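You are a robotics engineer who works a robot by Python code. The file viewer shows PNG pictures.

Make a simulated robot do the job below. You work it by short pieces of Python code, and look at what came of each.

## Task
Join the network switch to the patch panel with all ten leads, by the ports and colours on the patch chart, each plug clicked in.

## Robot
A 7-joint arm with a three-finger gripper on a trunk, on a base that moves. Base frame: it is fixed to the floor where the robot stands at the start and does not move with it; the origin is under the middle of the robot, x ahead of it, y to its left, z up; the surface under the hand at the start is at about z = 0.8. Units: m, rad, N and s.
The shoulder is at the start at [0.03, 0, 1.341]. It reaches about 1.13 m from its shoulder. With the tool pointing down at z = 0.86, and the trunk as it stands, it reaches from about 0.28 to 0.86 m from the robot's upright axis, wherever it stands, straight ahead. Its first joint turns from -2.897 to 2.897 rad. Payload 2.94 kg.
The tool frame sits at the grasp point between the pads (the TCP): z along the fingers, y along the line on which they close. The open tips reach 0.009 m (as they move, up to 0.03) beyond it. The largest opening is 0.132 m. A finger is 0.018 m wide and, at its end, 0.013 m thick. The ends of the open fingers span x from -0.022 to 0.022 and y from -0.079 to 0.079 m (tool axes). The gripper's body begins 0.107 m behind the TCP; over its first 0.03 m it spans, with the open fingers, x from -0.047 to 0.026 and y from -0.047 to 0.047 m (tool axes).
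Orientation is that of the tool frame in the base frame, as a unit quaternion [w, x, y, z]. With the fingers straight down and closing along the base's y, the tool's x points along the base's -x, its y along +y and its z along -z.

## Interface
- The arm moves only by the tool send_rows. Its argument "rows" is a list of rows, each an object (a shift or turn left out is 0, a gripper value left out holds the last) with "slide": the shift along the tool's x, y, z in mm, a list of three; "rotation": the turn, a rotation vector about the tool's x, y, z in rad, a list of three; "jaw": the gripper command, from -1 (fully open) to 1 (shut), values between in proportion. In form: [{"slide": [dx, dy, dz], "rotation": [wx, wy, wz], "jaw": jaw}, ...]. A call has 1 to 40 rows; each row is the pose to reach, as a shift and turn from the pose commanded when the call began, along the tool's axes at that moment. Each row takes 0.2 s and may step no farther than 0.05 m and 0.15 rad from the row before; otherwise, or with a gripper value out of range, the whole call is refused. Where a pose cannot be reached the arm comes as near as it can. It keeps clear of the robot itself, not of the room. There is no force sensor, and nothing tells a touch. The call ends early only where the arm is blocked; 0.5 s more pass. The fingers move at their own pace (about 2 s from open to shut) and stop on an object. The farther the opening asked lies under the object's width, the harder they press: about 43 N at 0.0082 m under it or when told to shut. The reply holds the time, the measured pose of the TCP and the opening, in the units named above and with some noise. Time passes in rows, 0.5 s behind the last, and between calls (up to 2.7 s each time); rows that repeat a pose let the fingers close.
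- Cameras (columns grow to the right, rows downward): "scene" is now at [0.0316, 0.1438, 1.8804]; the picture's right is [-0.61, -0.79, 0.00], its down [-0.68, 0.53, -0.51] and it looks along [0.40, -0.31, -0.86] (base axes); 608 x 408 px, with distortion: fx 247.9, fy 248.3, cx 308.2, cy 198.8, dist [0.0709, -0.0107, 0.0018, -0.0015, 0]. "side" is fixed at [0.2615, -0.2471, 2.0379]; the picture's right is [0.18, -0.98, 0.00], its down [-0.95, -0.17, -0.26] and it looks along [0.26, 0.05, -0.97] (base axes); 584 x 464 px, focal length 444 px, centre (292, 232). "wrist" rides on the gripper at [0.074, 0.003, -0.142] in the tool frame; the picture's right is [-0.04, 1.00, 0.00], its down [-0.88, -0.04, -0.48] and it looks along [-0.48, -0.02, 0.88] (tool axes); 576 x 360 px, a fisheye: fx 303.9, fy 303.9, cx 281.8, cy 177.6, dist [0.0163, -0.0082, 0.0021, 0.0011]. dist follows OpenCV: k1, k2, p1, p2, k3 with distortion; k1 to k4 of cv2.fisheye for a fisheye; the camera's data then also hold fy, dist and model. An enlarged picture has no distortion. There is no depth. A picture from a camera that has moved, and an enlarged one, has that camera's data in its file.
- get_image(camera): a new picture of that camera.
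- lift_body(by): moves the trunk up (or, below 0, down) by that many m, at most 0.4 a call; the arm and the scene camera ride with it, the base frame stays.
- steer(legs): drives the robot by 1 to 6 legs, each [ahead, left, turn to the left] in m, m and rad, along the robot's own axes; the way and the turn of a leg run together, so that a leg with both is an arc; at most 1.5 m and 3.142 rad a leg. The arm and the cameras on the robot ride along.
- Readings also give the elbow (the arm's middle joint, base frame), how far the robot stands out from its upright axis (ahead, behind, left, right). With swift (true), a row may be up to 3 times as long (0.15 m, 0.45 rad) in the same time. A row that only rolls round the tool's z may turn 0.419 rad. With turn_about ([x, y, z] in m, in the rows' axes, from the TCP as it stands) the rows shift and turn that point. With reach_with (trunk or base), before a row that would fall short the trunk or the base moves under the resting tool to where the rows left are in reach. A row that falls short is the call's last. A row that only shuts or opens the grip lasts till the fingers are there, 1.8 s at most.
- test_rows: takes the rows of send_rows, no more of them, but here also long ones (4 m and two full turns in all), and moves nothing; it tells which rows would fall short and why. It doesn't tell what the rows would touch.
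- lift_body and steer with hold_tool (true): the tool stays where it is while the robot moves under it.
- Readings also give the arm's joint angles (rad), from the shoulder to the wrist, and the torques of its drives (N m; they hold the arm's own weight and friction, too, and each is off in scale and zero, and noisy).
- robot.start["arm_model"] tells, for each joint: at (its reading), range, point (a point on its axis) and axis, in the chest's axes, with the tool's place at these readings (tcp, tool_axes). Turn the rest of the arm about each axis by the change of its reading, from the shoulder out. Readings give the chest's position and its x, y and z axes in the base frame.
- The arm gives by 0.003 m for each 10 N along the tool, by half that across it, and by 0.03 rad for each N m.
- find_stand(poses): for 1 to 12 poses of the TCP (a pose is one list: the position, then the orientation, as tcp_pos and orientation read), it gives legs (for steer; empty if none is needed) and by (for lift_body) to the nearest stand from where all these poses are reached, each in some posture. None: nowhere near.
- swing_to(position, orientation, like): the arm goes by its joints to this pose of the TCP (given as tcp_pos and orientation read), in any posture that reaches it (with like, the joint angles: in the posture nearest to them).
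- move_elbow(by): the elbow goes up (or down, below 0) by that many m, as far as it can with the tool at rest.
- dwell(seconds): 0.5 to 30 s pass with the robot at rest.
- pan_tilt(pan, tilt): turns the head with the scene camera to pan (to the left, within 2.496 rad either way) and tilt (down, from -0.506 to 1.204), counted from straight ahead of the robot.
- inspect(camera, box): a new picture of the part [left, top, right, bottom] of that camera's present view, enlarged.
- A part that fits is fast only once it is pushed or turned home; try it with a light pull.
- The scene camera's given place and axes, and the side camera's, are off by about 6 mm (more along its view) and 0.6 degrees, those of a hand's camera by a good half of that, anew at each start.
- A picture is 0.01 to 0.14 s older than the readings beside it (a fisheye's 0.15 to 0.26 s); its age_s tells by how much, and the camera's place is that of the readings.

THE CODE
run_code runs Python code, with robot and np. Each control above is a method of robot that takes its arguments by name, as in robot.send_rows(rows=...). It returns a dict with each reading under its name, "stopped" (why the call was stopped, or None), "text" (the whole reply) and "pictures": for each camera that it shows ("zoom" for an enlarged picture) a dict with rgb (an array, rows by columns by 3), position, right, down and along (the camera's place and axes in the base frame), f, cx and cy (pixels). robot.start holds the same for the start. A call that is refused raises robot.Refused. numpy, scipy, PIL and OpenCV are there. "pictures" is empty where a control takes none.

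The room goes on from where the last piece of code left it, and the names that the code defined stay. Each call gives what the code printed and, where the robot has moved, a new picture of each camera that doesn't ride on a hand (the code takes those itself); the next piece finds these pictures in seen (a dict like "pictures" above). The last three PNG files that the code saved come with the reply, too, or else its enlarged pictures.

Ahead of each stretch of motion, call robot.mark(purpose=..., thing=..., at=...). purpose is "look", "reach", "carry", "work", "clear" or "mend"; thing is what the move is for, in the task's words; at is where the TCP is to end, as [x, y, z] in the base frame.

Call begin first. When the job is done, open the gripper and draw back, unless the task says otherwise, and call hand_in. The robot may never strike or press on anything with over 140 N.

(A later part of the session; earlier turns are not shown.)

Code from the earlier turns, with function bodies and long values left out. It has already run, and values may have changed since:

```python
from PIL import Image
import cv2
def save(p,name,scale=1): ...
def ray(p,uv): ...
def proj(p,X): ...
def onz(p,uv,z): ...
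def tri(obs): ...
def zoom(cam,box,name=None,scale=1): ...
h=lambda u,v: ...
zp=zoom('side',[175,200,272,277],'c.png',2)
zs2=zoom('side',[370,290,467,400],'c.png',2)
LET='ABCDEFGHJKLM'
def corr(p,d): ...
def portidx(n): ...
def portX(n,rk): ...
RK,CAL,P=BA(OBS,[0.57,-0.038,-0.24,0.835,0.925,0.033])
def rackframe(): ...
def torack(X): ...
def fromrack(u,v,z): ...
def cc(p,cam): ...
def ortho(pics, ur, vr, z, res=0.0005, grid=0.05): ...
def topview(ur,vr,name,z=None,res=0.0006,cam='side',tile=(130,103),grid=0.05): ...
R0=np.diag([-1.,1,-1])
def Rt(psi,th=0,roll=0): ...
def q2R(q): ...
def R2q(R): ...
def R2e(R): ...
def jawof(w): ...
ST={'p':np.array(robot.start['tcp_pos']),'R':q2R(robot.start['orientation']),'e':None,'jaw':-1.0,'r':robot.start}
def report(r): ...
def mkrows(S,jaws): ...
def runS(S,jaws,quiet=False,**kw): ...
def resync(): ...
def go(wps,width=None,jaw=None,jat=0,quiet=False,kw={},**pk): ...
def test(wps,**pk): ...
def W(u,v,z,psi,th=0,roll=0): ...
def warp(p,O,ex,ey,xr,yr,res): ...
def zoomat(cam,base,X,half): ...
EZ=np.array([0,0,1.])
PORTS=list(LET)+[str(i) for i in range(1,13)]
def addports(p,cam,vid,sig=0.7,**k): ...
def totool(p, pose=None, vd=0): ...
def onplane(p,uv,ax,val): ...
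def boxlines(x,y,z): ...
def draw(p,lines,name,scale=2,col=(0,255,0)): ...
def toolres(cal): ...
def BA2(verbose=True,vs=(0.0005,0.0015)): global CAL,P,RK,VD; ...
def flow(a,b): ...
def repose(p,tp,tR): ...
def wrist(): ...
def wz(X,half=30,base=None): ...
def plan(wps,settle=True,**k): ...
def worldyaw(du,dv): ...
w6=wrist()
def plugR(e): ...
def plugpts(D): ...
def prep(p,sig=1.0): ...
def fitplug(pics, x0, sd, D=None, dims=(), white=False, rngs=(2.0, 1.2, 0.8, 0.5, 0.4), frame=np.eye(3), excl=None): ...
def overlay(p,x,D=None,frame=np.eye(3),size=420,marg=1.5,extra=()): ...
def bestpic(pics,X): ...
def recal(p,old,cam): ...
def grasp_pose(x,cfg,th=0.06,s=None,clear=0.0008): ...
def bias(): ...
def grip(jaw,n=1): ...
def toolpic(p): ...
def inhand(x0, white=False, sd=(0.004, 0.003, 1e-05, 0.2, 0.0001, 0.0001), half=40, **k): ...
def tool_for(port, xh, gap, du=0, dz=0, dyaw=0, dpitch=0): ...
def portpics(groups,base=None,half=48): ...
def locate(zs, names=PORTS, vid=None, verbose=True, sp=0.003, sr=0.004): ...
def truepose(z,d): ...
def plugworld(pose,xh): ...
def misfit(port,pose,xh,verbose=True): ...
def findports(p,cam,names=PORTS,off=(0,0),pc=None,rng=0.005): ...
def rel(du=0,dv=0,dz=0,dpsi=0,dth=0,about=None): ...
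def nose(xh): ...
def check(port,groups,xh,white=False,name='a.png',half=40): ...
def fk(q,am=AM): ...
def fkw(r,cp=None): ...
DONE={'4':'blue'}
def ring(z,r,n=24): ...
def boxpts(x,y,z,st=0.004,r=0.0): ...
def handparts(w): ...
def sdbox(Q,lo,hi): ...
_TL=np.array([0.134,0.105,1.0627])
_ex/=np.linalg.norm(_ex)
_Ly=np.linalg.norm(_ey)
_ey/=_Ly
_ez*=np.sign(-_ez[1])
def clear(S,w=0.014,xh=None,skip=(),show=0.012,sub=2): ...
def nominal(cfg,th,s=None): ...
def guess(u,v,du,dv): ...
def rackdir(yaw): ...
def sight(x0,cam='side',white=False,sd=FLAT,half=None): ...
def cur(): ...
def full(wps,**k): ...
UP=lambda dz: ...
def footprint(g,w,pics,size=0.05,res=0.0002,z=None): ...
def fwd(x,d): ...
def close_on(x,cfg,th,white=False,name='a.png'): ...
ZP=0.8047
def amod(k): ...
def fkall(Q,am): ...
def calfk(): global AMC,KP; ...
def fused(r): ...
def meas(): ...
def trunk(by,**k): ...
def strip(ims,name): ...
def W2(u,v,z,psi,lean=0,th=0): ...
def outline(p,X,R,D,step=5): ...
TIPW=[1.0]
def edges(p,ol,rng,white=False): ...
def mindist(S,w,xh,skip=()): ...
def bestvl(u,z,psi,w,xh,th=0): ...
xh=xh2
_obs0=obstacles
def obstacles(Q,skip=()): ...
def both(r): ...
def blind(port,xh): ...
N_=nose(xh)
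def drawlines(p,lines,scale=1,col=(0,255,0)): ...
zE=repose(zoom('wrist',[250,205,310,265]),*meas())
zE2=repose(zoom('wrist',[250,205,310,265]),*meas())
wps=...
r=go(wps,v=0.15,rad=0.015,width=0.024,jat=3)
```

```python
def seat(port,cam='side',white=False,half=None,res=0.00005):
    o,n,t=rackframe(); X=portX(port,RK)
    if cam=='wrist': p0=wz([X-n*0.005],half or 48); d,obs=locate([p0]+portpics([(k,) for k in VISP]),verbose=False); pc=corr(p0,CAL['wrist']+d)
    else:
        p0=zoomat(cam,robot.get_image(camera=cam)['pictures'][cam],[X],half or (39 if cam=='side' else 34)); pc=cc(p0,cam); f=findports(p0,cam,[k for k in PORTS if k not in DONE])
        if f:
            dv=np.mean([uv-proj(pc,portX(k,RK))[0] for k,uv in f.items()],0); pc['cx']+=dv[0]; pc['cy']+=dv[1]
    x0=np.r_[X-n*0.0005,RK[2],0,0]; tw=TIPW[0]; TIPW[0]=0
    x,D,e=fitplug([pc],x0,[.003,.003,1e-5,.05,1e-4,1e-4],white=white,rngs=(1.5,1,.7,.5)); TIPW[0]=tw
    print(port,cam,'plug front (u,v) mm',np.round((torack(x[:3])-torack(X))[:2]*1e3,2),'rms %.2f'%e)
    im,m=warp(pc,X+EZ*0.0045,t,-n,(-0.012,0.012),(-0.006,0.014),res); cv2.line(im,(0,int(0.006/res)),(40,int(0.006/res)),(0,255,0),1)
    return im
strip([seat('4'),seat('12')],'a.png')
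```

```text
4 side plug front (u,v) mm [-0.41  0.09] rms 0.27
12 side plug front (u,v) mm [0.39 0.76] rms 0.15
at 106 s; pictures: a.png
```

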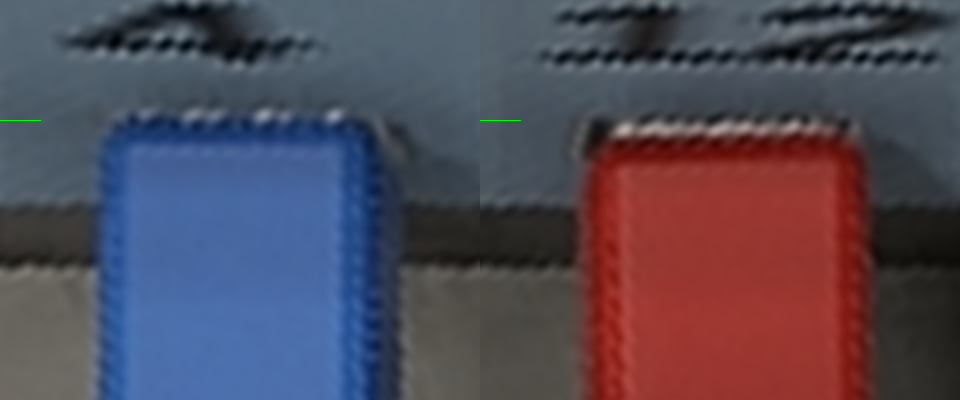

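```python
wq=cc(wrist(),'wrist'); a=onz(wq,(641/1.5,119/1.5),0.81); b=onz(wq,(631/1.5,153/1.5),0.81); print(torack(a),torack(b))
x0=np.r_[a[:2],ZP,np.arctan2(*(a-b)[1::-1]),0,0]
TIPW[0]=0.7
xw,im=sight(x0,'wrist',white=True,half=30)
g=grasp_pose(xw,'B',0.035); print(torack(g[:3]),g[3:]); b=bias()
wps=[g+UP(0.045)-b,g+UP(0.016)-b]
clear(full(wps),0.024); test(wps+[g-b])
robot.mark(purpose='reach',thing='white lead',at=[float(v) for v in g[:3]])
r=go(wps,v=0.15)
xw,im2=sight(xw,'wrist',white=True); g=grasp_pose(xw,'B',0.035)
strip([im,im2,footprint(g,0.024,[cc(wz([xw[:3]],70),'wrist')],res=0.00025)],'a.png')
```

```text
[0.7913 0.0531 0.81  ] [0.7794 0.0719 0.81  ]
wrist plug [0.7936 0.0512 0.8047] dir [ 0.5635 -0.8261] ang [-0.8341  0.      0.    ] rms 0.32
[0.7796 0.0718 0.8309] [-3.9757 -0.035   0.    ]
clear: 
every row is in reach
t 109.0 stop None rack [0.7782 0.07   0.8467] e [ 2.3003 -0.0328  0.0061] w 0.0234 | meas-cmd(u,v,z) mm [-1.1 -1.7 -3.1] rot [ 0.0049  0.0021 -0.0009] j [1.229, 1.265, 0.326, 0.532, 0.009, 0.979, 2.751] trunk [-0.348, 0.192]
wrist plug [0.7933 0.0522 0.8047] dir [ 0.5858 -0.8104] ang [-0.8614  0.      0.    ] rms 0.48
at 109 s; pictures: scene, side, a.png
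```

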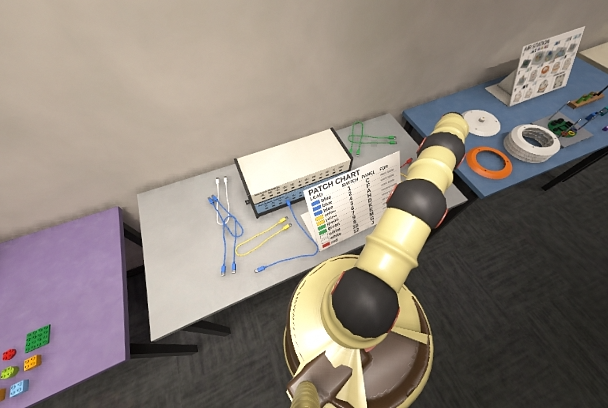

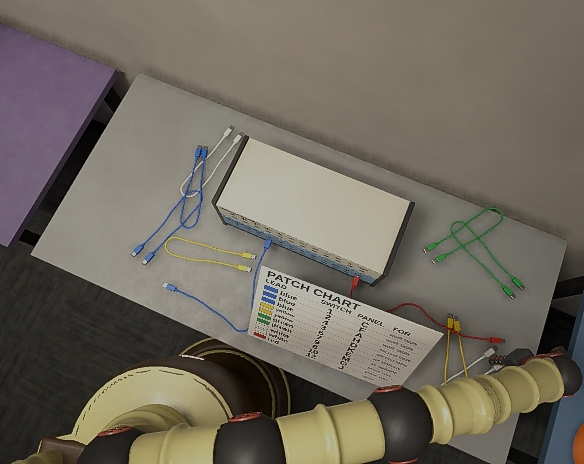

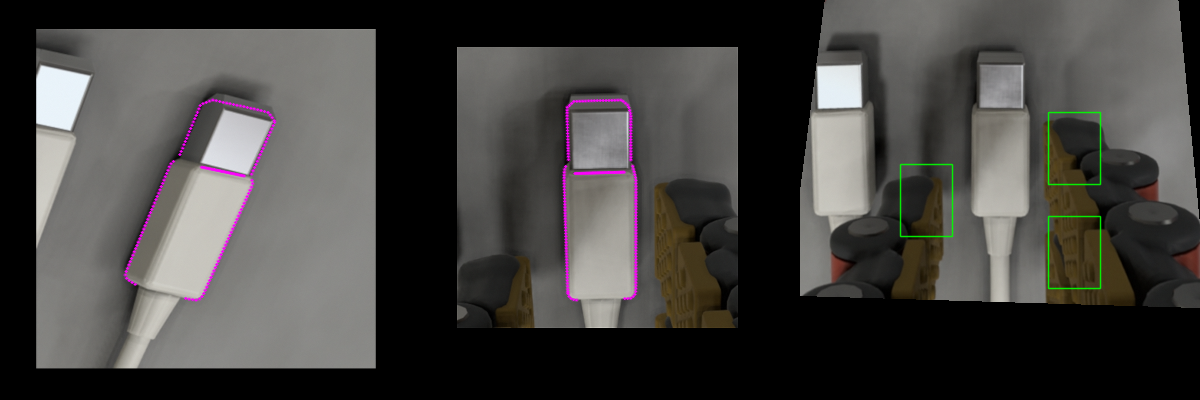

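```python
def close_on(cfg,th,white=False,name='a.png'):
    z0=meas()[0][2]; r=grip(1.0); tp,tR=meas(); e_=R2e(tR); tha=abs(e_[1])
    x0=nominal(cfg,th); x0[4]=-(tha+th)/2; x0[2]=((z0+tp[2])/2-ZP)/np.cos(th)+abs(x0[0])*np.tan(th)
    xh,e,q=inhand(x0,white=white,rngs=(3,2,1.2,.8,.5),half=48); print('in hand',xh,'rms %.2f'%e,'nominal z %.4f'%nominal(cfg,th)[2],'tq',r['joint torques'])
    strip([overlay(q,xh,frame=R0,size=450,marg=1.4),cv2.resize(q['rgb'].astype(np.uint8),(450,450))],name)
    return xh
def descend(x,cfg,th,s=None,**k):
    g=grasp_pose(x,cfg,th,s); b=bias(); b[3:]*=0.5
    return go([g-b+UP(0.007),g-b],v=0.05,rad=0.004,**k)
r=descend(xw,'B',0.035); xh=close_on('B',0.035,white=True)
```

```text
t 110.3 stop None rack [0.7782 0.0739 0.8294] e [ 2.2823 -0.0344 -0.005 ] w 0.0234 | meas-cmd(u,v,z) mm [-1.6 -0.2 -4.5] rot [ 0.0061 -0.0024  0.0018] j [1.236, 1.304, 0.316, 0.513, 0.021, 0.974, 2.754] trunk [-0.348, 0.192]
t 111.4 stop None rack [0.778  0.0732 0.8294] e [ 2.2829 -0.0327 -0.0048] w 0.0139 | meas-cmd(u,v,z) mm [-1.8 -0.9 -4.6] rot [ 0.0073 -0.0011  0.0023] j [1.234, 1.306, 0.314, 0.511, 0.019, 0.976, 2.756] trunk [-0.348, 0.192]
in hand [ 0.0262 -0.0002  0.0256  3.1464 -0.0339 -0.    ] rms 0.40 nominal z 0.0270 tq [0.05, -29.28, -34.79, -14.9, 0.06, -0.16, -0.22]
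at 112 s; pictures: scene, side, a.png
```

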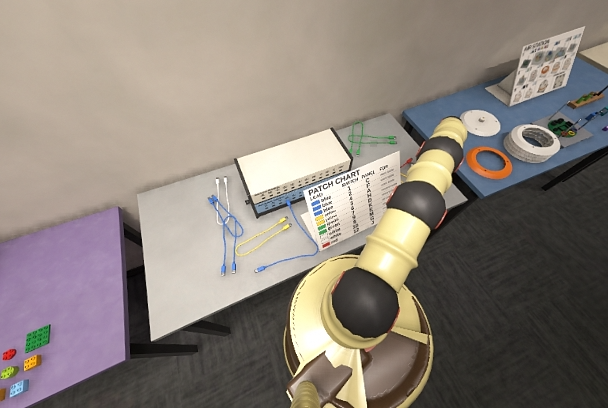

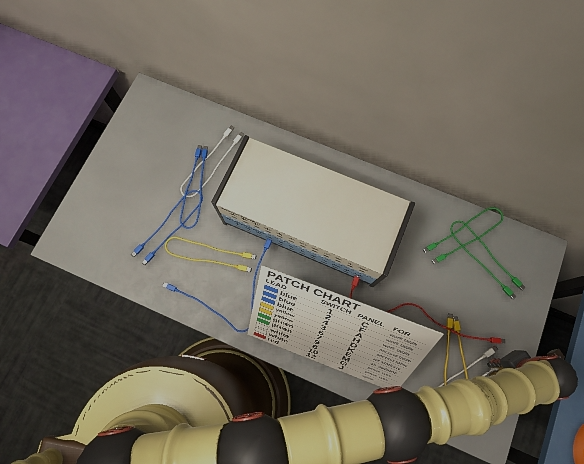

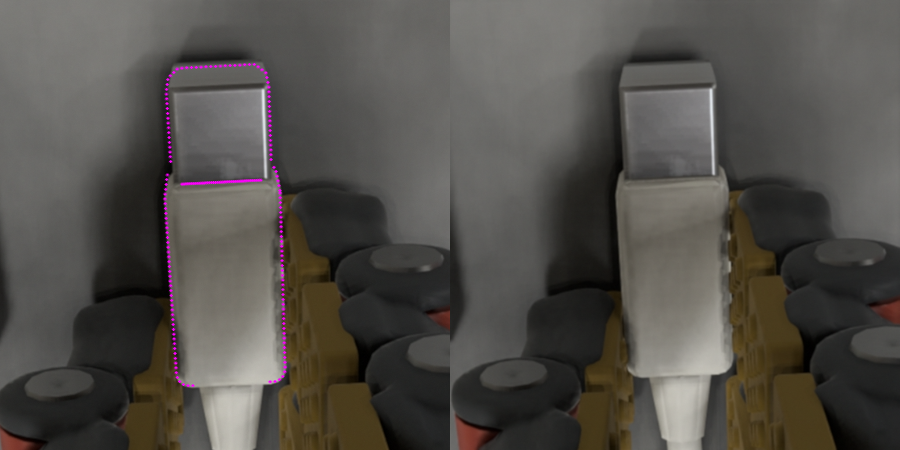

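```python
PSIREF=-3.377; g=tool_for('8',xh,0.018); N_=nose(xh); print(torack(g[:3]),g[3:])
wps=[cur()+UP(0.04),W2(0.72,0.05,0.91,-3.8,0.0),W2(0.58,0.025,0.925,-3.45,0.06),W2(0.45,0.047,0.915,g[3],0.10)]
clear(full(wps),xh=xh,show=0.015); test(wps)
robot.mark(purpose='carry',thing='white lead',at=[float(v) for v in g[:3]])
r=go(wps,v=0.15)
save(wrist(),'w.png',1.5)
pr=topview((0.4,0.9),(-0.15,0.3),'b.png',res=0.0007)
```

```text
[0.2241 0.045  0.8811] [-3.3819 -0.0339 -0.0002]
clear: finger-table 4.2@0.00, plug-table 4.6@0.00, box-chart 7.2@1.00, finger-prop 9.5@1.00
every row is in reach
t 115.3 stop None rack [0.4493 0.0466 0.9106] e [ 2.901   0.101  -0.0078] w 0.0139 | meas-cmd(u,v,z) mm [-0.7 -0.4 -4.4] rot [ 0.0082 -0.001  -0.0003] j [0.86, 0.552, 0.728, 1.25, -0.079, 0.696, 2.585] trunk [-0.348, 0.192]
at 115 s; pictures: scene, side, w.png, b.png
```

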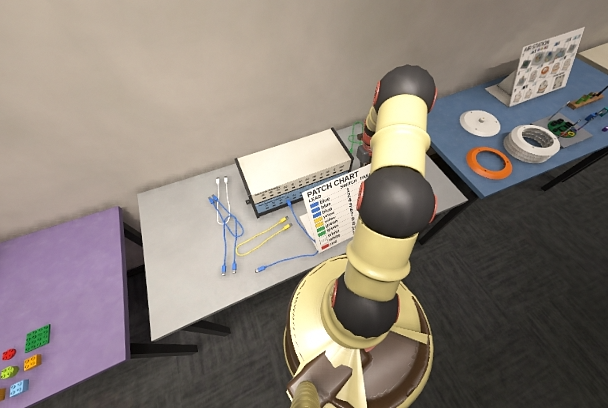

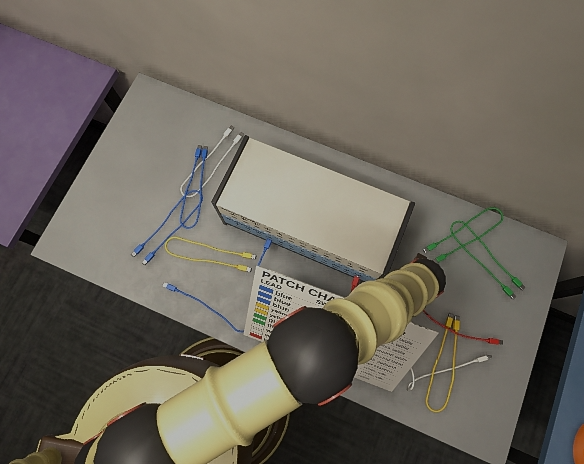

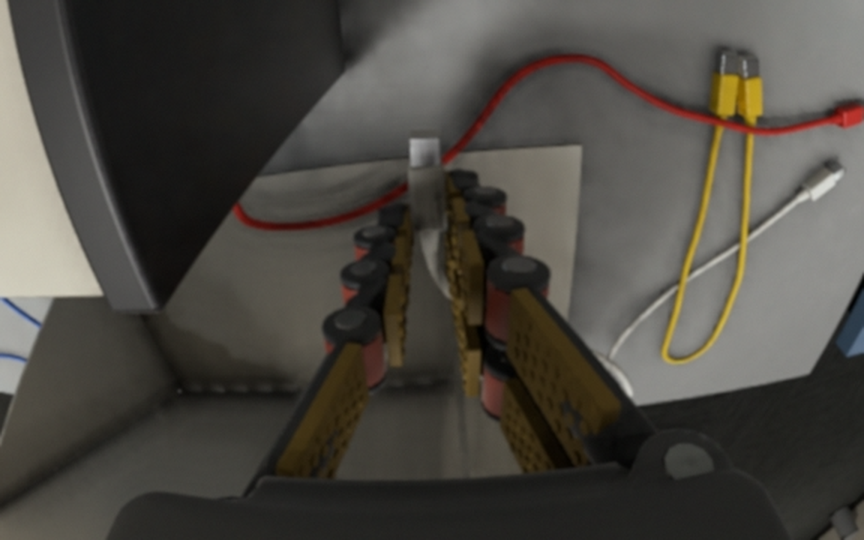

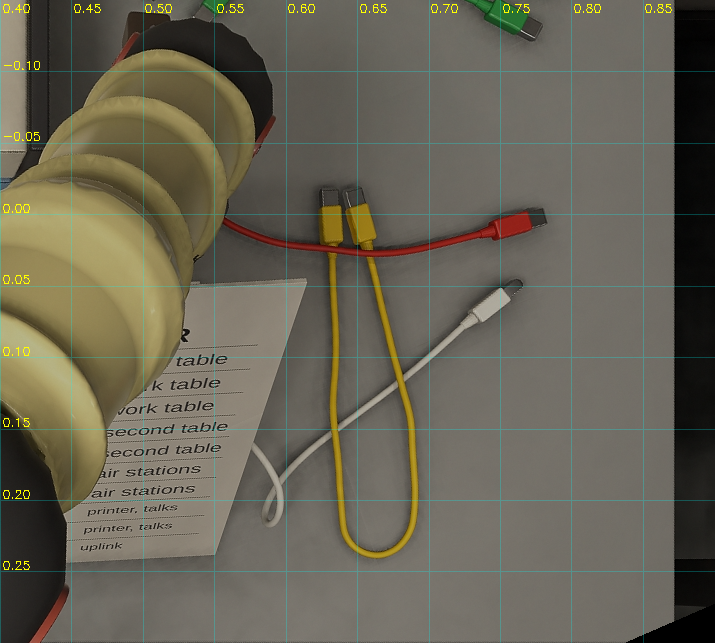

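```python
b=bias(); b[3:]=0
zg=ZP+xh[2]*np.cos(0.034)-xh[0]*np.sin(0.034)
g=W(0.56,-0.045,zg+0.0005,-3.377,-0.034)
wps=[W2(0.475,0.025,0.915,-3.38,0.06),W2(0.545,-0.035,0.885,-3.377,0.0,-0.02),g+UP(0.015)-b,g-b]
clear(full(wps),xh=xh,show=0.012)
robot.mark(purpose='mend',thing='white lead',at=[float(v) for v in g[:3]])
r=go(wps,v=0.12,rad=0.02)
XW=plugworld(meas(),xh); print(torack(XW[0]),XW[2])
r=grip(jawof(0.024))
r=go([cur()+UP(0.05),W(0.53,-0.04,1.0,-3.0),W(0.46,-0.03,1.12,-2.5,0,0)],width=0.04,jat=2,v=0.2)
save(wrist(),'w.png',1.5)
zch=zoom('side',[235,255,450,400],'a.png',2)
```

```text
clear: finger-table 4.5@1.00, plug-table 4.9@1.00, box-chart 7.2@0.00, finger-prop 9.5@0.00
t 118.5 stop None rack [ 0.559  -0.0457  0.8303] e [ 2.9036 -0.0333 -0.0027] w 0.0139 | meas-cmd(u,v,z) mm [-1.7 -1.1 -4. ] rot [ 0.0028  0.0001 -0.0026] j [0.937, 0.976, 0.555, 0.85, 0.037, 0.731, 2.416] trunk [-0.348, 0.192]
[ 0.5588 -0.0727  0.8056] [-0.2332 -0.0006  0.0026]
t 119.5 stop None rack [ 0.5592 -0.046   0.8303] e [ 2.9037 -0.0324 -0.0044] w 0.0237 | meas-cmd(u,v,z) mm [-1.5 -1.5 -4. ] rot [ 0.0047  0.0005 -0.0025] j [0.937, 0.979, 0.552, 0.848, 0.037, 0.735, 2.416] trunk [-0.348, 0.192]
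t 122.7 stop None rack [ 0.4604 -0.0301  1.1177] e [-2.5002 -0.0006 -0.0005] w 0.0398 | meas-cmd(u,v,z) mm [ 0.4 -0.1 -2.3] rot [ 0.0007 -0.0002 -0.0002] j [0.827, 0.391, 0.572, 1.187, 0.002, 0.988, 1.672] trunk [-0.348, 0.192]
at 123 s; pictures: scene, side, w.png, a.png
```

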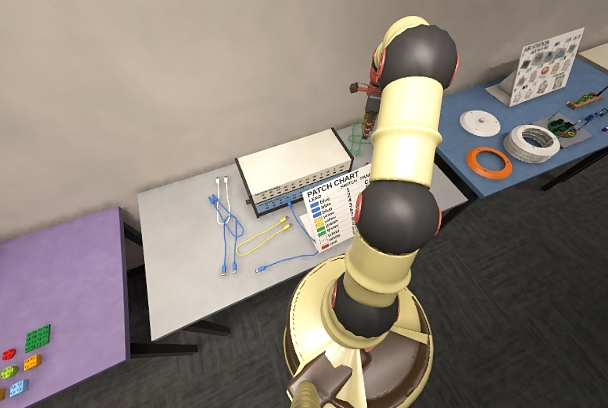

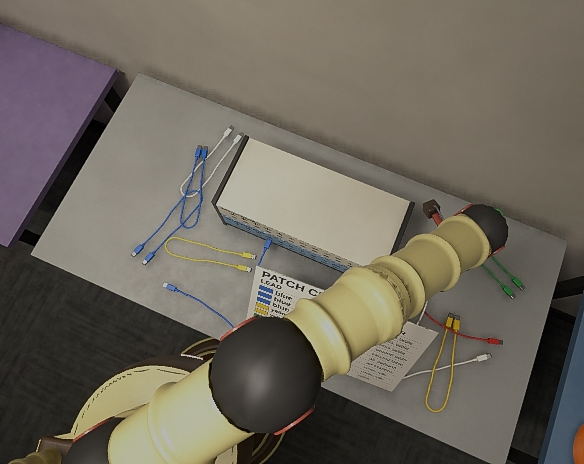

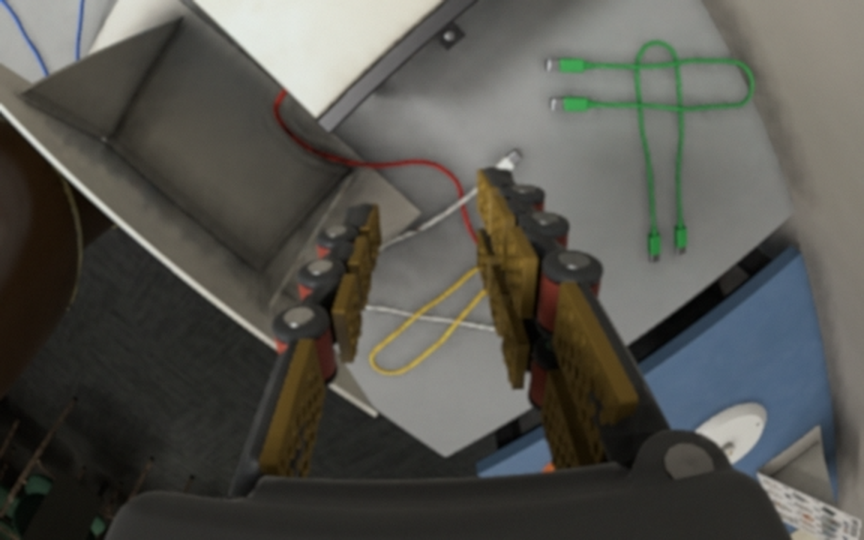

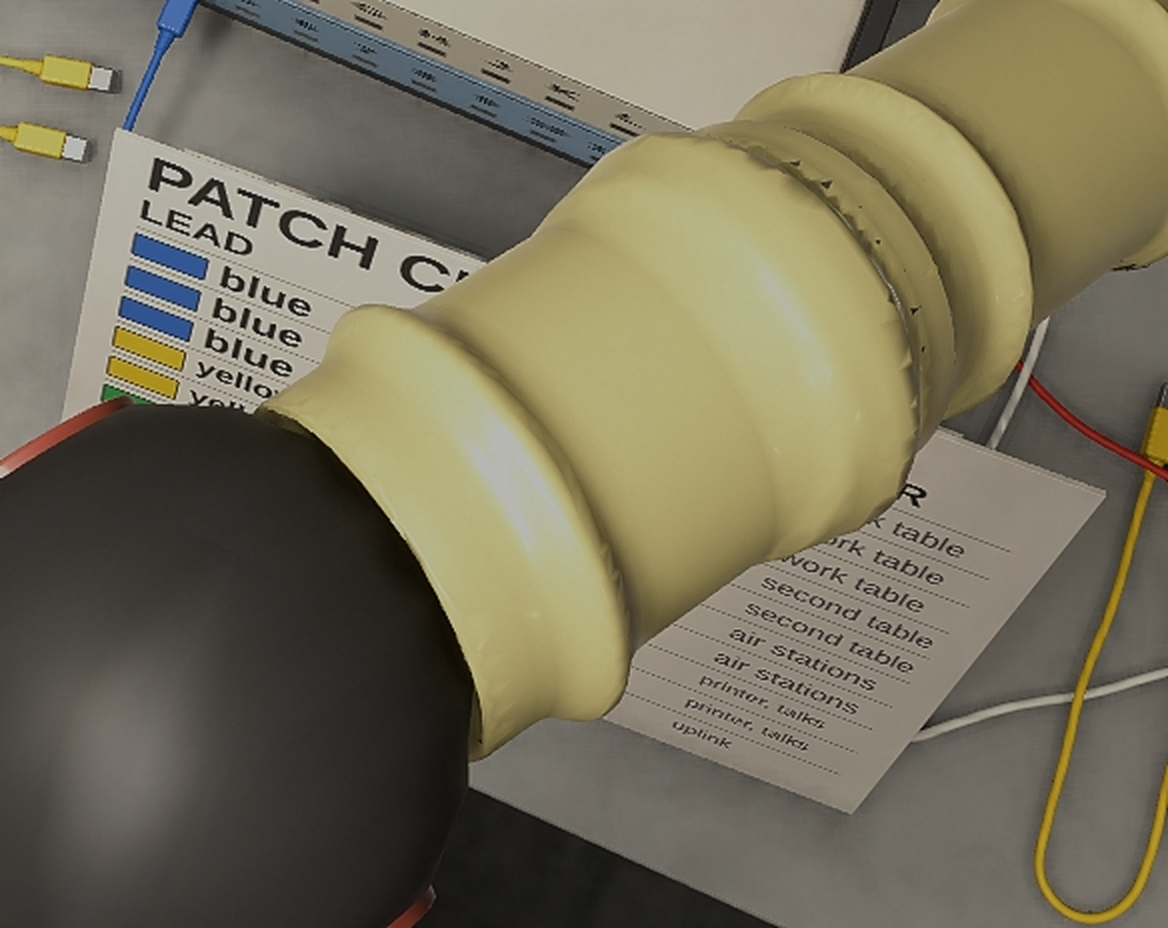

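```python
cz=cc(zch,'side'); c00=cc(zs2,'side'); c01=cc(zp,'side')
TL0=torack(onz(c01,h(1041,797),1.0625)); TR0=torack(onz(c00,h(793,377),1.0622)); BR0=torack(onz(c00,h(390,865),0.8))
TL=torack(onz(cz,h(114,134),1.0625)); TR=torack(onz(cz,h(1103,497),1.0622)); BR=torack(onz(cz,h(852,813),0.8))
print(TL0,TR0,BR0); print(TL,TR,BR)
wq=cc(wrist(),'wrist'); print('TR by wrist',torack(onz(wq,(377/1.5,414/1.5),1.0622)))
def axisdist(p,uv):
    oo,dd=ray(p,uv); ax=np.array([-0.003,0.002]); k=-((oo[:2]-ax)@dd[:2])/(dd[:2]@dd[:2]); X=oo+dd*k; return round(float(np.hypot(*(X[:2]-ax))),3),round(float(X[2]),3)
c6_=cc(w6,'wrist')
print([axisdist(c6_,(u/1.5,v/1.5)) for u,v in[(676,30),(690,80),(760,160),(860,207)]])
print([axisdist(wq,(u/1.5,v/1.5)) for u,v in[(79,260),(50,345),(15,385)]])
```

```text
[0.1341 0.1053 1.0625] [0.5535 0.0861 1.0622] [0.561  0.2353 0.8   ]
[0.1235 0.1113 1.0625] [0.5425 0.0883 1.0622] [0.5515 0.2373 0.8   ]
TR by wrist [0.5414 0.0856 1.0622]
[(0.105, 0.358), (0.167, 0.467), (0.208, 0.67), (0.189, 0.789)]
[(0.125, 0.661), (0.195, 0.841), (0.195, 0.938)]
at 123 s; pictures: none, as the robot has not moved
```

```python
CH={'TL':TL[:2].copy(),'TR':TR[:2].copy()}; CH0={'TL':TL0[:2].copy(),'TR':TR0[:2].copy()}
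def chartT():
    a=CH['TR']-CH['TL']; b=CH0['TR']-CH0['TL']; an=np.arctan2(b[1],b[0])-np.arctan2(a[1],a[0]); R=np.array([[np.cos(an),-np.sin(an)],[np.sin(an),np.cos(an)]])
    return R,(CH0['TL']+CH0['TR'])/2-R@(CH['TL']+CH['TR'])/2
def obstacles(Q,skip=()):
    out=_obs0(Q,skip); R,tt=chartT(); Q=np.c_[Q[:,:2]@R.T+tt,Q[:,2]]
    du=np.minimum(np.abs(Q[:,0]-0.218),np.abs(Q[:,0]-0.468))-0.004
    C=(Q-_TL)@np.c_[_ex,_ey,_ez]; vv=Q[:,1]+0.046*(Q[:,0]-0.214); a=np.maximum((0.068+(Q[:,2]-0.8)*0.293-vv)*0.96,-C[:,2])
    out['prop']=np.where((a>0)&(du>0),np.hypot(a,du),np.maximum(a,du)); out['chart']=sdbox(C,(0,0,0),(.421,_Ly,.003)); return out
def chartgrip(TLx,TRx,depth=0.02,psiref=-1.8):
    o,n,t=rackframe(); M=np.c_[t,-n,EZ]; e=np.r_[TRx-TLx,0]; e/=np.linalg.norm(e); f=np.array([-e[1],e[0],0]); dn=f*0.4985-EZ*0.867; back=-f*0.867-EZ*0.4985
    c=np.r_[(TLx+TRx)/2,1.0624]+back*0.0013+dn*(depth-0.03)
    z=M@dn; x=-(M@e); R=np.c_[x,np.cross(z,x),z]; ee=R2e(R); ee[0]+=2*np.pi*np.round((psiref-ee[0])/(2*np.pi))
    return np.r_[fromrack(*c),ee]
gch=chartgrip(CH['TL'],CH['TR']); print(torack(gch[:3]),gch[3:]); zt_=Rt(*gch[3:])[:,2]
pre=gch.copy(); pre[:3]-=zt_*0.045
wps=[pre+UP(0.015)+np.r_[-zt_*0.02,0,0,0],pre]
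clear(full(wps+[gch]),0.04,show=0.03); test(wps+[gch,chartgrip(np.array([.136,.170]),np.array([.556,.168]))])
robot.mark(purpose='reach',thing='patch chart',at=[float(v) for v in gch[:3]])
r=go(wps,v=0.18)
wq=wrist(); tp,tR=meas()
im=drawlines(cc(wq,'wrist'),[((*CH['TL'],1.0624),(*CH['TR'],1.0624))],2); Image.fromarray(im).save('a.png')
```

```text
[0.3326 0.0937 1.0704] [-1.7515 -0.     -0.5218]
clear: finger-chart 18.1@0.81
every row is in reach
t 125.5 stop None rack [0.3322 0.0715 1.1078] e [-1.7515 -0.006  -0.5225] w 0.0398 | meas-cmd(u,v,z) mm [ 0.8  0.1 -1.7] rot [ 0.0052 -0.0003 -0.0029] j [0.623, 0.374, 0.585, 1.33, -0.215, 1.337, 1.232] trunk [-0.348, 0.192]
at 126 s; pictures: scene, side, a.png
```

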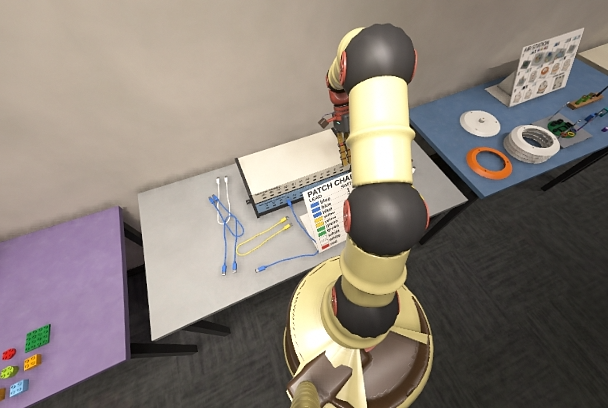

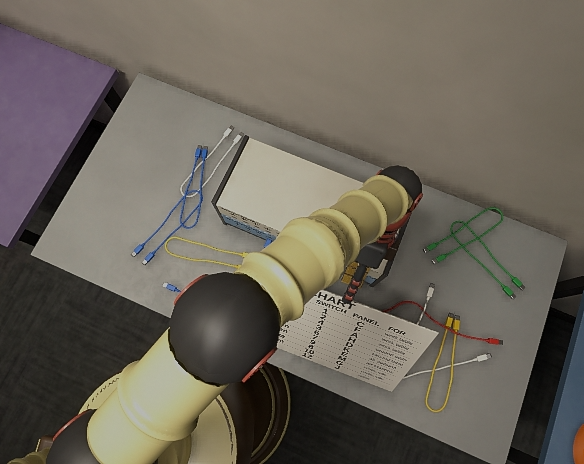

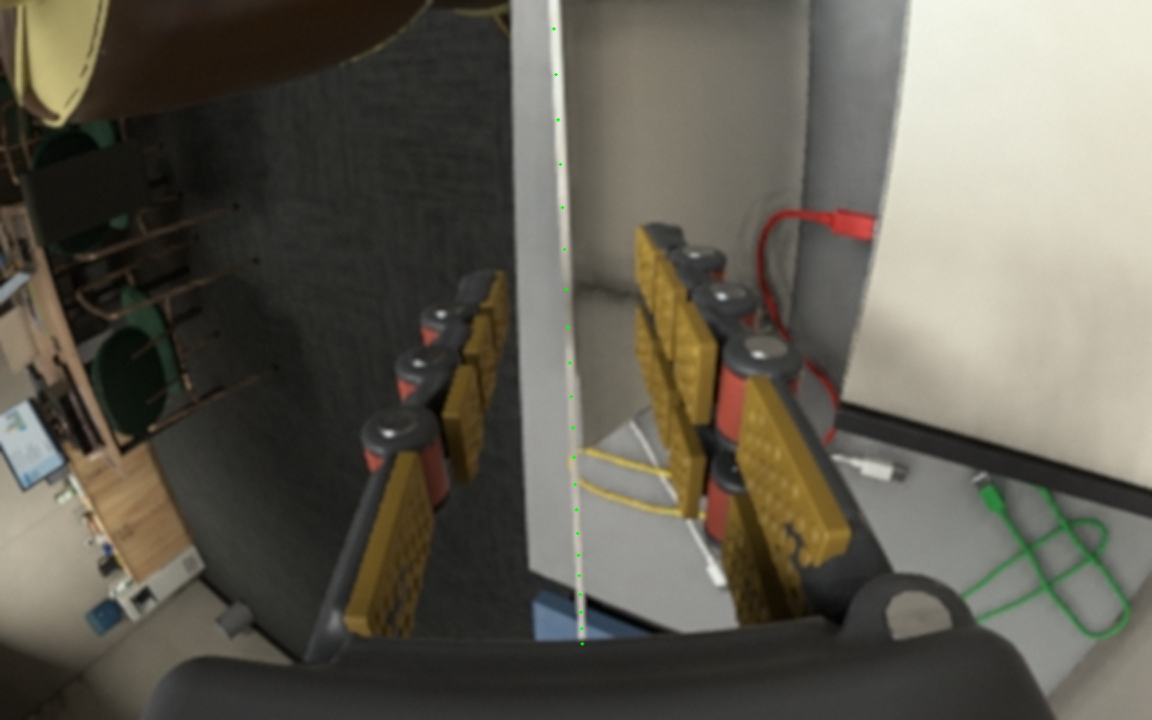

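```python
b=bias(); b[3:]*=0.5
r=go([gch-b],v=0.08)
r=grip(jawof(0.0)); print(r['joint torques'])
if r['grip_width']>0.008: r=grip(1.0)
NEW={'TL':np.array([.137,.171]),'TR':np.array([.557,.167])}
g2=chartgrip(NEW['TL'],NEW['TR'])
robot.mark(purpose='carry',thing='patch chart',at=[float(v) for v in g2[:3]])
a=cur(); r=go([a+(g2-b-a)*0.08+UP(0.002),g2-b+UP(0.002)+(a-g2+b)*0.08,g2-b],v=0.06,rad=0.003); print(r['joint torques'])
save(wrist(),'w.png',1.5)
```

```text
t 127.1 stop None rack [0.3306 0.0937 1.0702] e [-1.7515 -0.0056 -0.5219] w 0.0398 | meas-cmd(u,v,z) mm [-1.2  0.1 -1.8] rot [ 0.0074 -0.001  -0.0043] j [0.635, 0.365, 0.635, 1.379, -0.227, 1.246, 1.244] trunk [-0.348, 0.192]
t 128.5 stop None rack [0.3306 0.0944 1.0703] e [-1.7455 -0.006  -0.5239] w 0.0028 | meas-cmd(u,v,z) mm [-1.3  0.8 -1.8] rot [0.0081 0.001  0.0015] j [0.634, 0.365, 0.635, 1.381, -0.23, 1.246, 1.241] trunk [-0.348, 0.192]
[-0.81, -19.03, -30.63, -11.62, -0.28, 0.95, -0.23]
t 130.6 stop None rack [0.3462 0.162  1.0709] e [-1.7891 -0.0033 -0.5145] w 0.0028 | meas-cmd(u,v,z) mm [ 0.  -0.8 -1.2] rot [ 0.0038 -0.008   0.0046] j [0.716, 0.237, 0.689, 1.525, -0.255, 1.161, 1.234] trunk [-0.348, 0.192]
[0.27, -16.07, -27.52, -9.97, -0.16, 1.06, -0.24]
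at 131 s; pictures: scene, side, w.png
```

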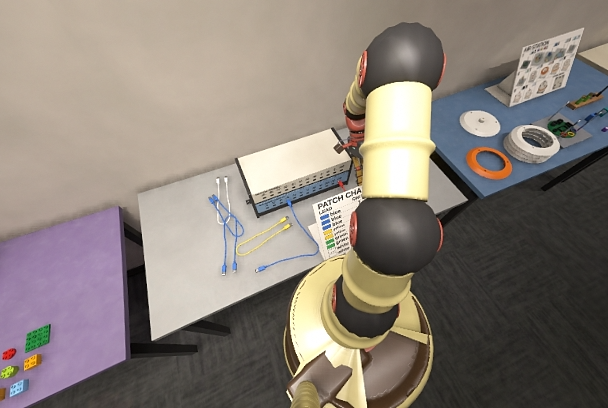

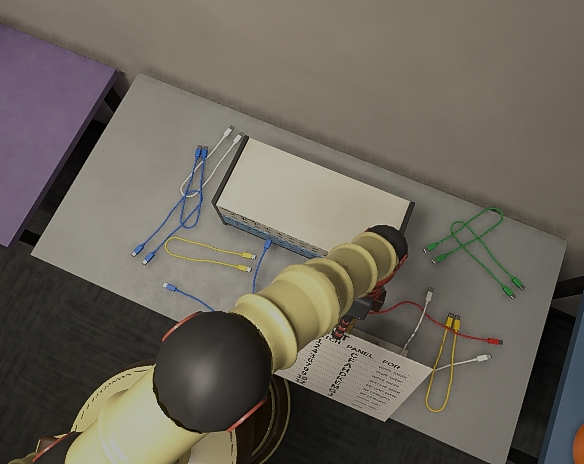

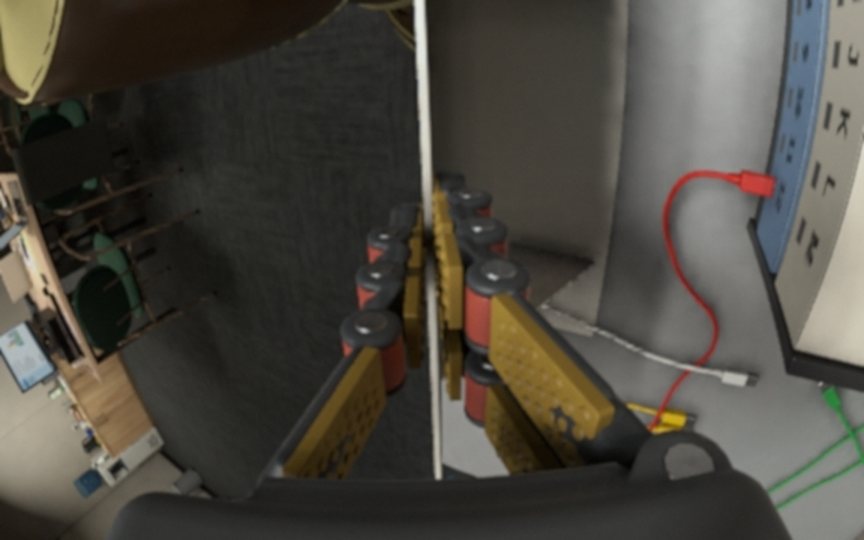

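```python
CH.update(NEW)
zt_=ST['R'][:,2]
PSIREF=RK[2]; xn=nominal('A',0.06); g=tool_for('12',xn,0.001)
wps=[cur()-np.r_[zt_*0.045,0,0,0],W(0.35,0.07,1.10,-1.2,0,-0.25),W(0.352,0.04,1.02,-0.35,0.05),g+UP(0.04),g+UP(0.02)]
robot.mark(purpose='clear',thing='patch chart',at=[float(v) for v in wps[0][:3]])
r=grip(jawof(0.022))
clear(full(wps),0.022,show=0.02); test(wps)
robot.mark(purpose='reach',thing='red lead',at=[float(v) for v in g[:3]])
r=go(wps,v=0.15)
w10=wrist(); save(w10,'w.png',1.5)
zs=portpics([('11','10'),('9','8'),('7','6'),('K','J'),('H','G')],w10); d,obs=locate(zs,vid='w10')
VISP=['10','8','J']
im=seat('12','wrist'); strip([im,wz([portX('12',RK)],45)['rgb']],'a.png')
```

```text
t 131.6 stop None rack [0.3456 0.1633 1.0694] e [-1.7925 -0.0045 -0.5182] w 0.0219 | meas-cmd(u,v,z) mm [-0.6  0.5 -2.7] rot [ 0.0056 -0.0047  0.0006] j [0.716, 0.241, 0.689, 1.525, -0.255, 1.162, 1.236] trunk [-0.348, 0.192]
clear: finger-rack 2.8@0.89, finger-chart 8.4@0.00, finger-plugs 11.7@1.00, body-rack 16.9@1.00
every row is in reach
t 136.0 stop None rack [0.3508 0.0272 0.9022] e [-0.2341  0.0566  0.0032] w 0.0219 | meas-cmd(u,v,z) mm [-1.2  0.6 -0.8] rot [0.0039 0.0025 0.0014] j [0.738, 0.433, 0.789, 1.447, 0.075, 0.421, -0.571] trunk [-0.348, 0.192]
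ports ['10', '8', '9', '5', '6', '7', 'J', 'G', 'H', '5', '6'] d [-0.0002  0.0013 -0.0018 -0.0019  0.0015  0.0013] rms 0.36
12 wrist plug front (u,v) mm [0.39 0.91] rms 0.18
at 136 s; pictures: scene, side, w.png, a.png
```

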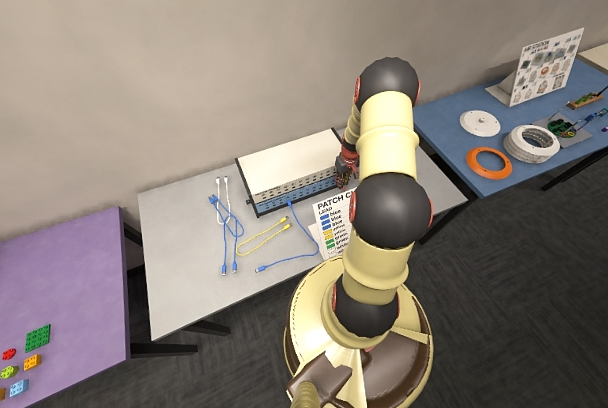

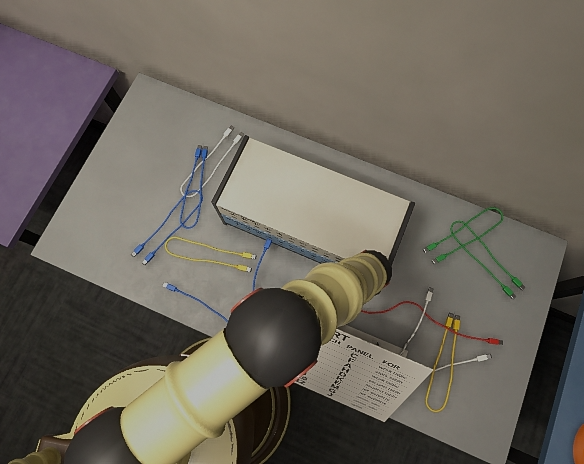

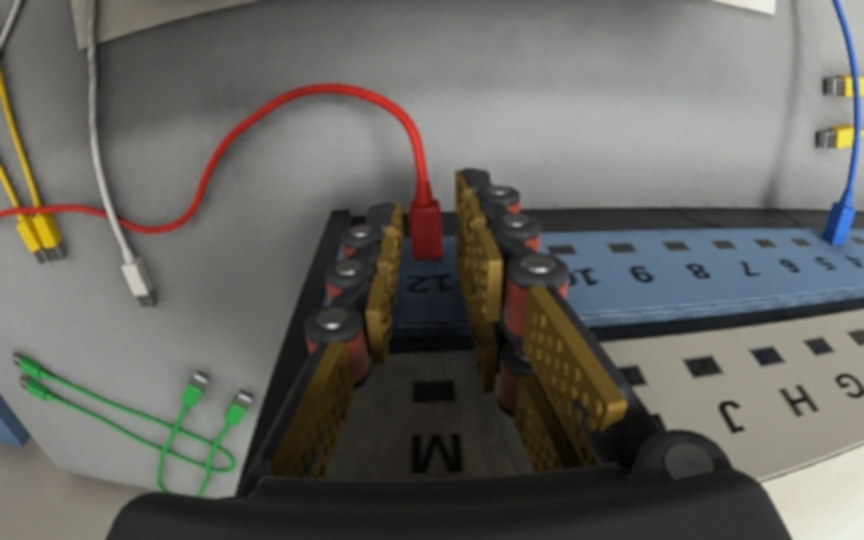

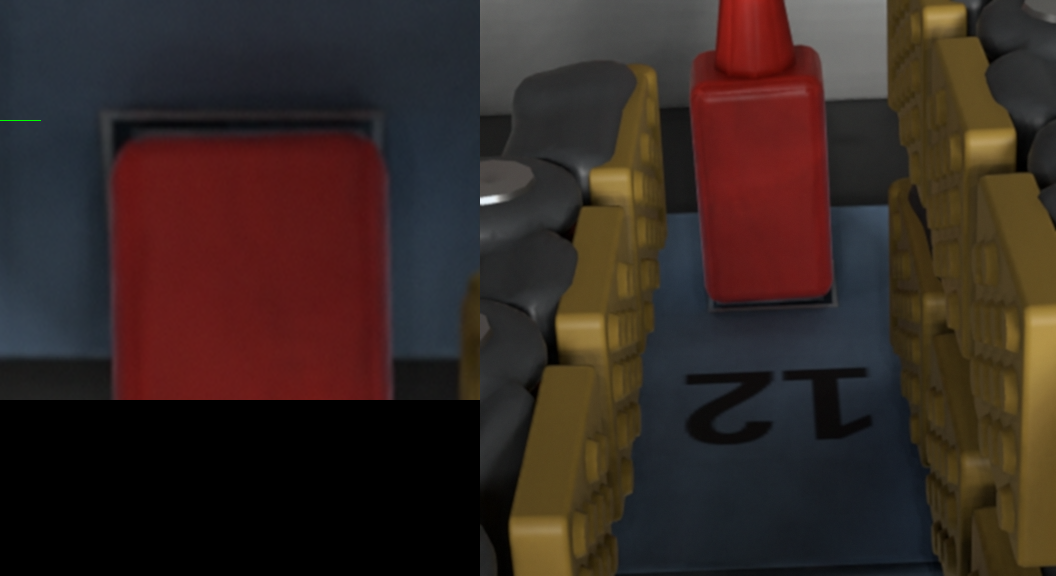

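```python
def comp(F):
    o,n,t=rackframe(); bx=np.array(ST['r']['robot x, y, heading'][:2]); rr=np.r_[ST['p'][:2]-bx,0]; rr/=np.linalg.norm(rr); tt=np.cross(EZ,rr)
    return F*(0.00055*(n@rr)*rr+0.00027*(n@tt)*tt-0.00003*EZ)
def push_pose(base,N_,adv,F,du=0,dz=0,dyaw=0):
    o,n,t=rackframe(); s=base.copy(); s[4]+=0.0013*F; s[3]+=dyaw; s[:3]+=Rt(*base[3:6])@N_-Rt(*s[3:6])@N_+n*adv+t*du+EZ*dz+comp(F); return s
def force():
    o,n,t=rackframe(); bx=np.array(ST['r']['robot x, y, heading'][:2]); rr=ST['p'][:2]-bx; rr/=np.linalg.norm(rr)
    return -(ST['r']['joint torques'][5]+0.1)/0.296/(rr@n[:2])
def near(port):
    i,row=portidx(port); out=[]
    for side in(1,-1):
        ks=[k for k in[str(j+1) for j in range(i+2*side,i+7*side,side) if 0<=j<12] if k not in DONE][:3]
        ku=[k for k in[LET[j] for j in range(i+2*side,i+7*side,side) if 0<=j<12] if k not in DONE][:3]
        out+=[(k,) for k in ks+ku]
    return out
def check(port,xh,white=False,name='a.png',half=42,hand=True):
    base=wrist(); gs=[]
    for g_ in near(port):
        uv=proj(cc(base,'wrist'),portX(g_[0],RK))[0]
        if 8<uv[0]<568 and 8<uv[1]<325: gs.append(g_)
    zs=portpics(gs,base,half=40); d,obs=locate(zs,[k for k in PORTS if k not in DONE and k!=port],verbose=False); x=xh
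    if hand:
        x,e,q=inhand(xh,half=half,white=white)
        if name: strip([overlay(q,x,frame=R0,size=420,marg=1.5),cv2.resize(q['rgb'].astype(np.uint8),(420,420))],name)
    print('ports',sorted({k for _,k,_ in obs}),'d',np.round(d*1e3,1),'| hand',x[:4],'F %.1f'%force()); 
    return x,misfit(port,truepose(zs[0],d),x)
tp,tR=truepose(zs[0],d); tp0,_=meas(); g=tool_for('12',xn,0.0009,du=0.0004,dz=0.0005); print(torack(tp)-torack(tp0))
gg=g-bias()*np.r_[1,1,1,.5,.5,.5]; gg[:3]-=tp-tp0
r=go([gg],v=0.05)
r=grip(1.0); print(r['joint torques'])
xh,(dl,dy,ee)=check('12',xn); N_=nose(xh); base=cur()
robot.mark(purpose='work',thing='red lead',at=[float(v) for v in meas()[0]])
r=go([push_pose(base,N_,0.0006,22)],v=0.025)
xh,(dl,dy,ee)=check('12',xh,name='b.png')
```

```text
[0.0004 0.0002 0.002 ]
t 137.5 stop None rack [0.3523 0.0255 0.88  ] e [-0.2339  0.0574  0.0026] w 0.0219 | meas-cmd(u,v,z) mm [-0.8 -0.3 -2.4] rot [0.0051 0.0032 0.0024] j [0.738, 0.476, 0.799, 1.419, 0.079, 0.394, -0.576] trunk [-0.348, 0.192]
t 138.5 stop None rack [0.3524 0.025  0.8799] e [-0.2318  0.0559  0.0026] w 0.0141 | meas-cmd(u,v,z) mm [-0.7 -0.8 -2.5] rot [0.0055 0.0046 0.0044] j [0.738, 0.478, 0.798, 1.417, 0.079, 0.396, -0.578] trunk [-0.348, 0.192]
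[0.77, -20.03, -28.12, -8.42, -0.02, -0.06, -0.24]
ports ['10', '8', '9', 'H', 'J'] d [-0.1 -0.8 -1.  -0.3  0.3 -1.4] | hand [-0.0255 -0.0002  0.0282 -0.0129] F -0.2
nose vs port (u,v,z) mm [  0.58 -12.8   -2.9 ] yaw -0.0105 pitch -0.0044 roll 0.0038
t 139.8 stop None rack [0.3524 0.0249 0.8791] e [-0.2323  0.0673  0.0088] w 0.0141 | meas-cmd(u,v,z) mm [-3.2  9.9 -1.5] rot [0.0154 0.02   0.0041] j [0.738, 0.49, 0.796, 1.405, 0.101, 0.398, -0.599] trunk [-0.348, 0.192]
ports ['10', '8', '9', 'G', 'H', 'J'] d [ 0.4 -0.2 -1.3 -0.8  2.7 -0.8] | hand [-0.0255 -0.0005  0.0282 -0.0307] F 16.5
nose vs port (u,v,z) mm [  0.92 -13.39  -2.77] yaw -0.0295 pitch 0.0061 roll 0.0089
at 140 s; pictures: scene, side, a.png, b.png
```

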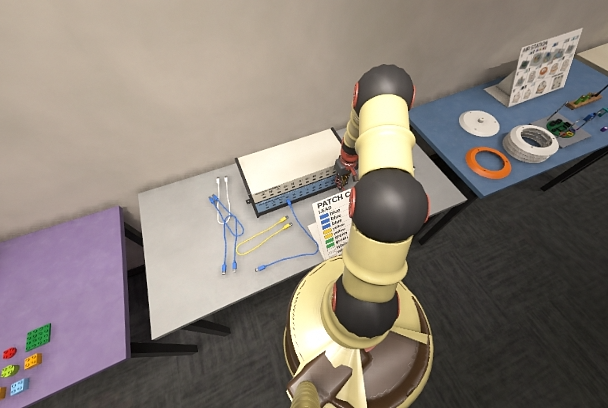

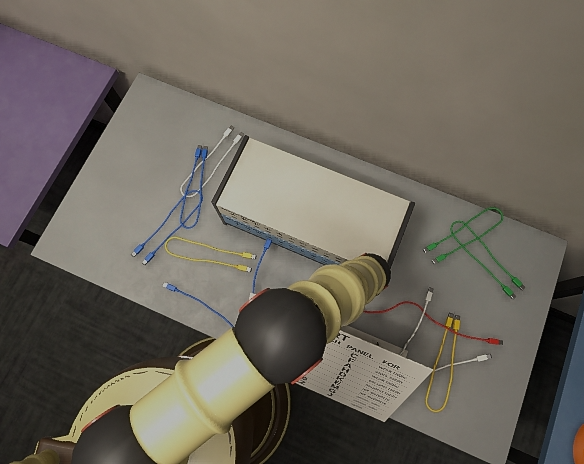

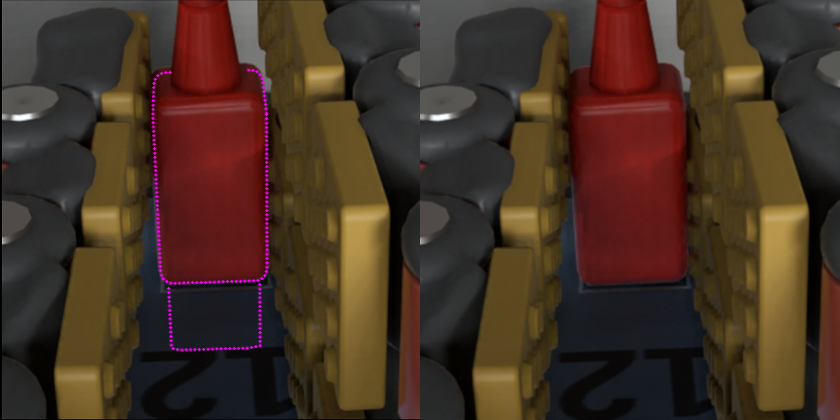

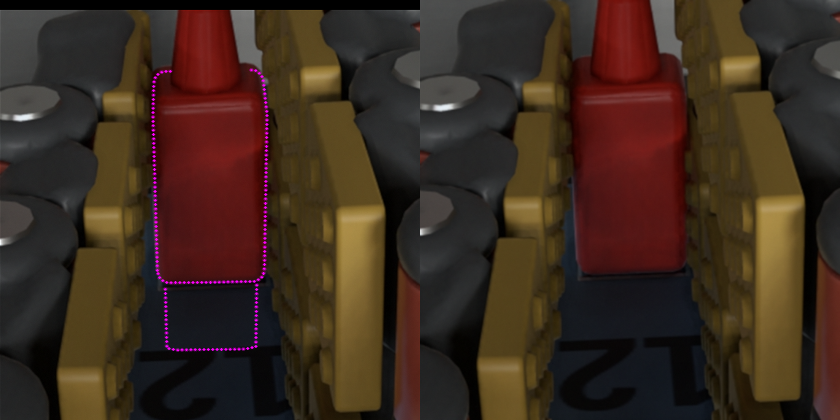

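```python
def comp(F):
    o,n,t=rackframe(); bx=np.array(ST['r']['robot x, y, heading'][:2]); rr=np.r_[ST['p'][:2]-bx,0]; rr/=np.linalg.norm(rr); tt=np.cross(EZ,rr)
    return F*(0.00062*(n@rr)*rr+0.0005*(n@tt)*tt-0.00002*EZ)
_mis0=misfit
def misfit(port,pose,xh,verbose=True):
    dl,dy,e=_mis0(port,pose,xh,False)
    if verbose: print('nose vs',port,'(u,v,z) mm',np.round(dl*1e3,2),'seat %.2f'%((dl[1]-0.6*dl[2])*1e3),'yaw %.3f pitch %.3f roll %.3f'%(dy,e[1],e[2]))
    return dl,dy,e
r=go([push_pose(base,N_,0.0006,-3)],v=0.035)
xh,(dl,dy,ee)=check('12',xh,name='b.png')
robot.mark(purpose='clear',thing='red lead',at=[float(v) for v in rel(0,0.008,0.04)[:3]])
r=grip(jawof(0.021))
r=go([rel(0,0.001,0.018),rel(0.03,0.02,0.045)],v=0.1,rad=0.01,width=0.024,jat=2)
VISP=['10','8','J']; im=seat('12','wrist')
wq=cc(wrist(),'wrist'); xw,im2=sight(np.r_[XW[0][:2],ZP,XW[2][0],0,0],'side',white=True)
strip([im,im2],'a.png')
```

```text
t 141.0 stop None rack [0.352  0.0248 0.8795] e [-0.2323  0.0561  0.0057] w 0.0141 | meas-cmd(u,v,z) mm [-1.  -2.  -3.1] rot [ 0.0075 -0.0001  0.0039] j [0.738, 0.463, 0.829, 1.395, 0.084, 0.405, -0.581] trunk [-0.348, 0.192]
ports ['10', '8', '9', 'H', 'J'] d [ 0.3  0.  -0.9 -0.8  3.1  0.9] | hand [-0.0255 -0.0004  0.0282 -0.0295] F -2.5
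nose vs 12 (u,v,z) mm [  0.77 -13.57  -3.01] seat -11.77 yaw -0.027 pitch -0.005 roll 0.004
t 142.1 stop None rack [0.353  0.0259 0.8806] e [-0.2326  0.0551  0.0057] w 0.0204 | meas-cmd(u,v,z) mm [ 0.  -1.  -1.9] rot [0.0077 0.0009 0.0037] j [0.74, 0.461, 0.827, 1.396, 0.08, 0.407, -0.579] trunk [-0.348, 0.192]
t 143.9 stop None rack [0.3819 0.0457 0.9251] e [-0.2336  0.054   0.0071] w 0.0237 | meas-cmd(u,v,z) mm [-1.1 -1.2 -2.4] rot [0.0094 0.0016 0.0026] j [0.805, 0.377, 0.805, 1.447, 0.079, 0.468, -0.639] trunk [-0.348, 0.192]
12 wrist plug front (u,v) mm [-0.03 -1.38] rms 0.20
side plug [ 0.5602 -0.0731  0.8047] dir [-0.0018 -1.    ] ang [-0.2337 -0.     -0.    ] rms 0.17
at 144 s; pictures: scene, side, b.png, a.png
```

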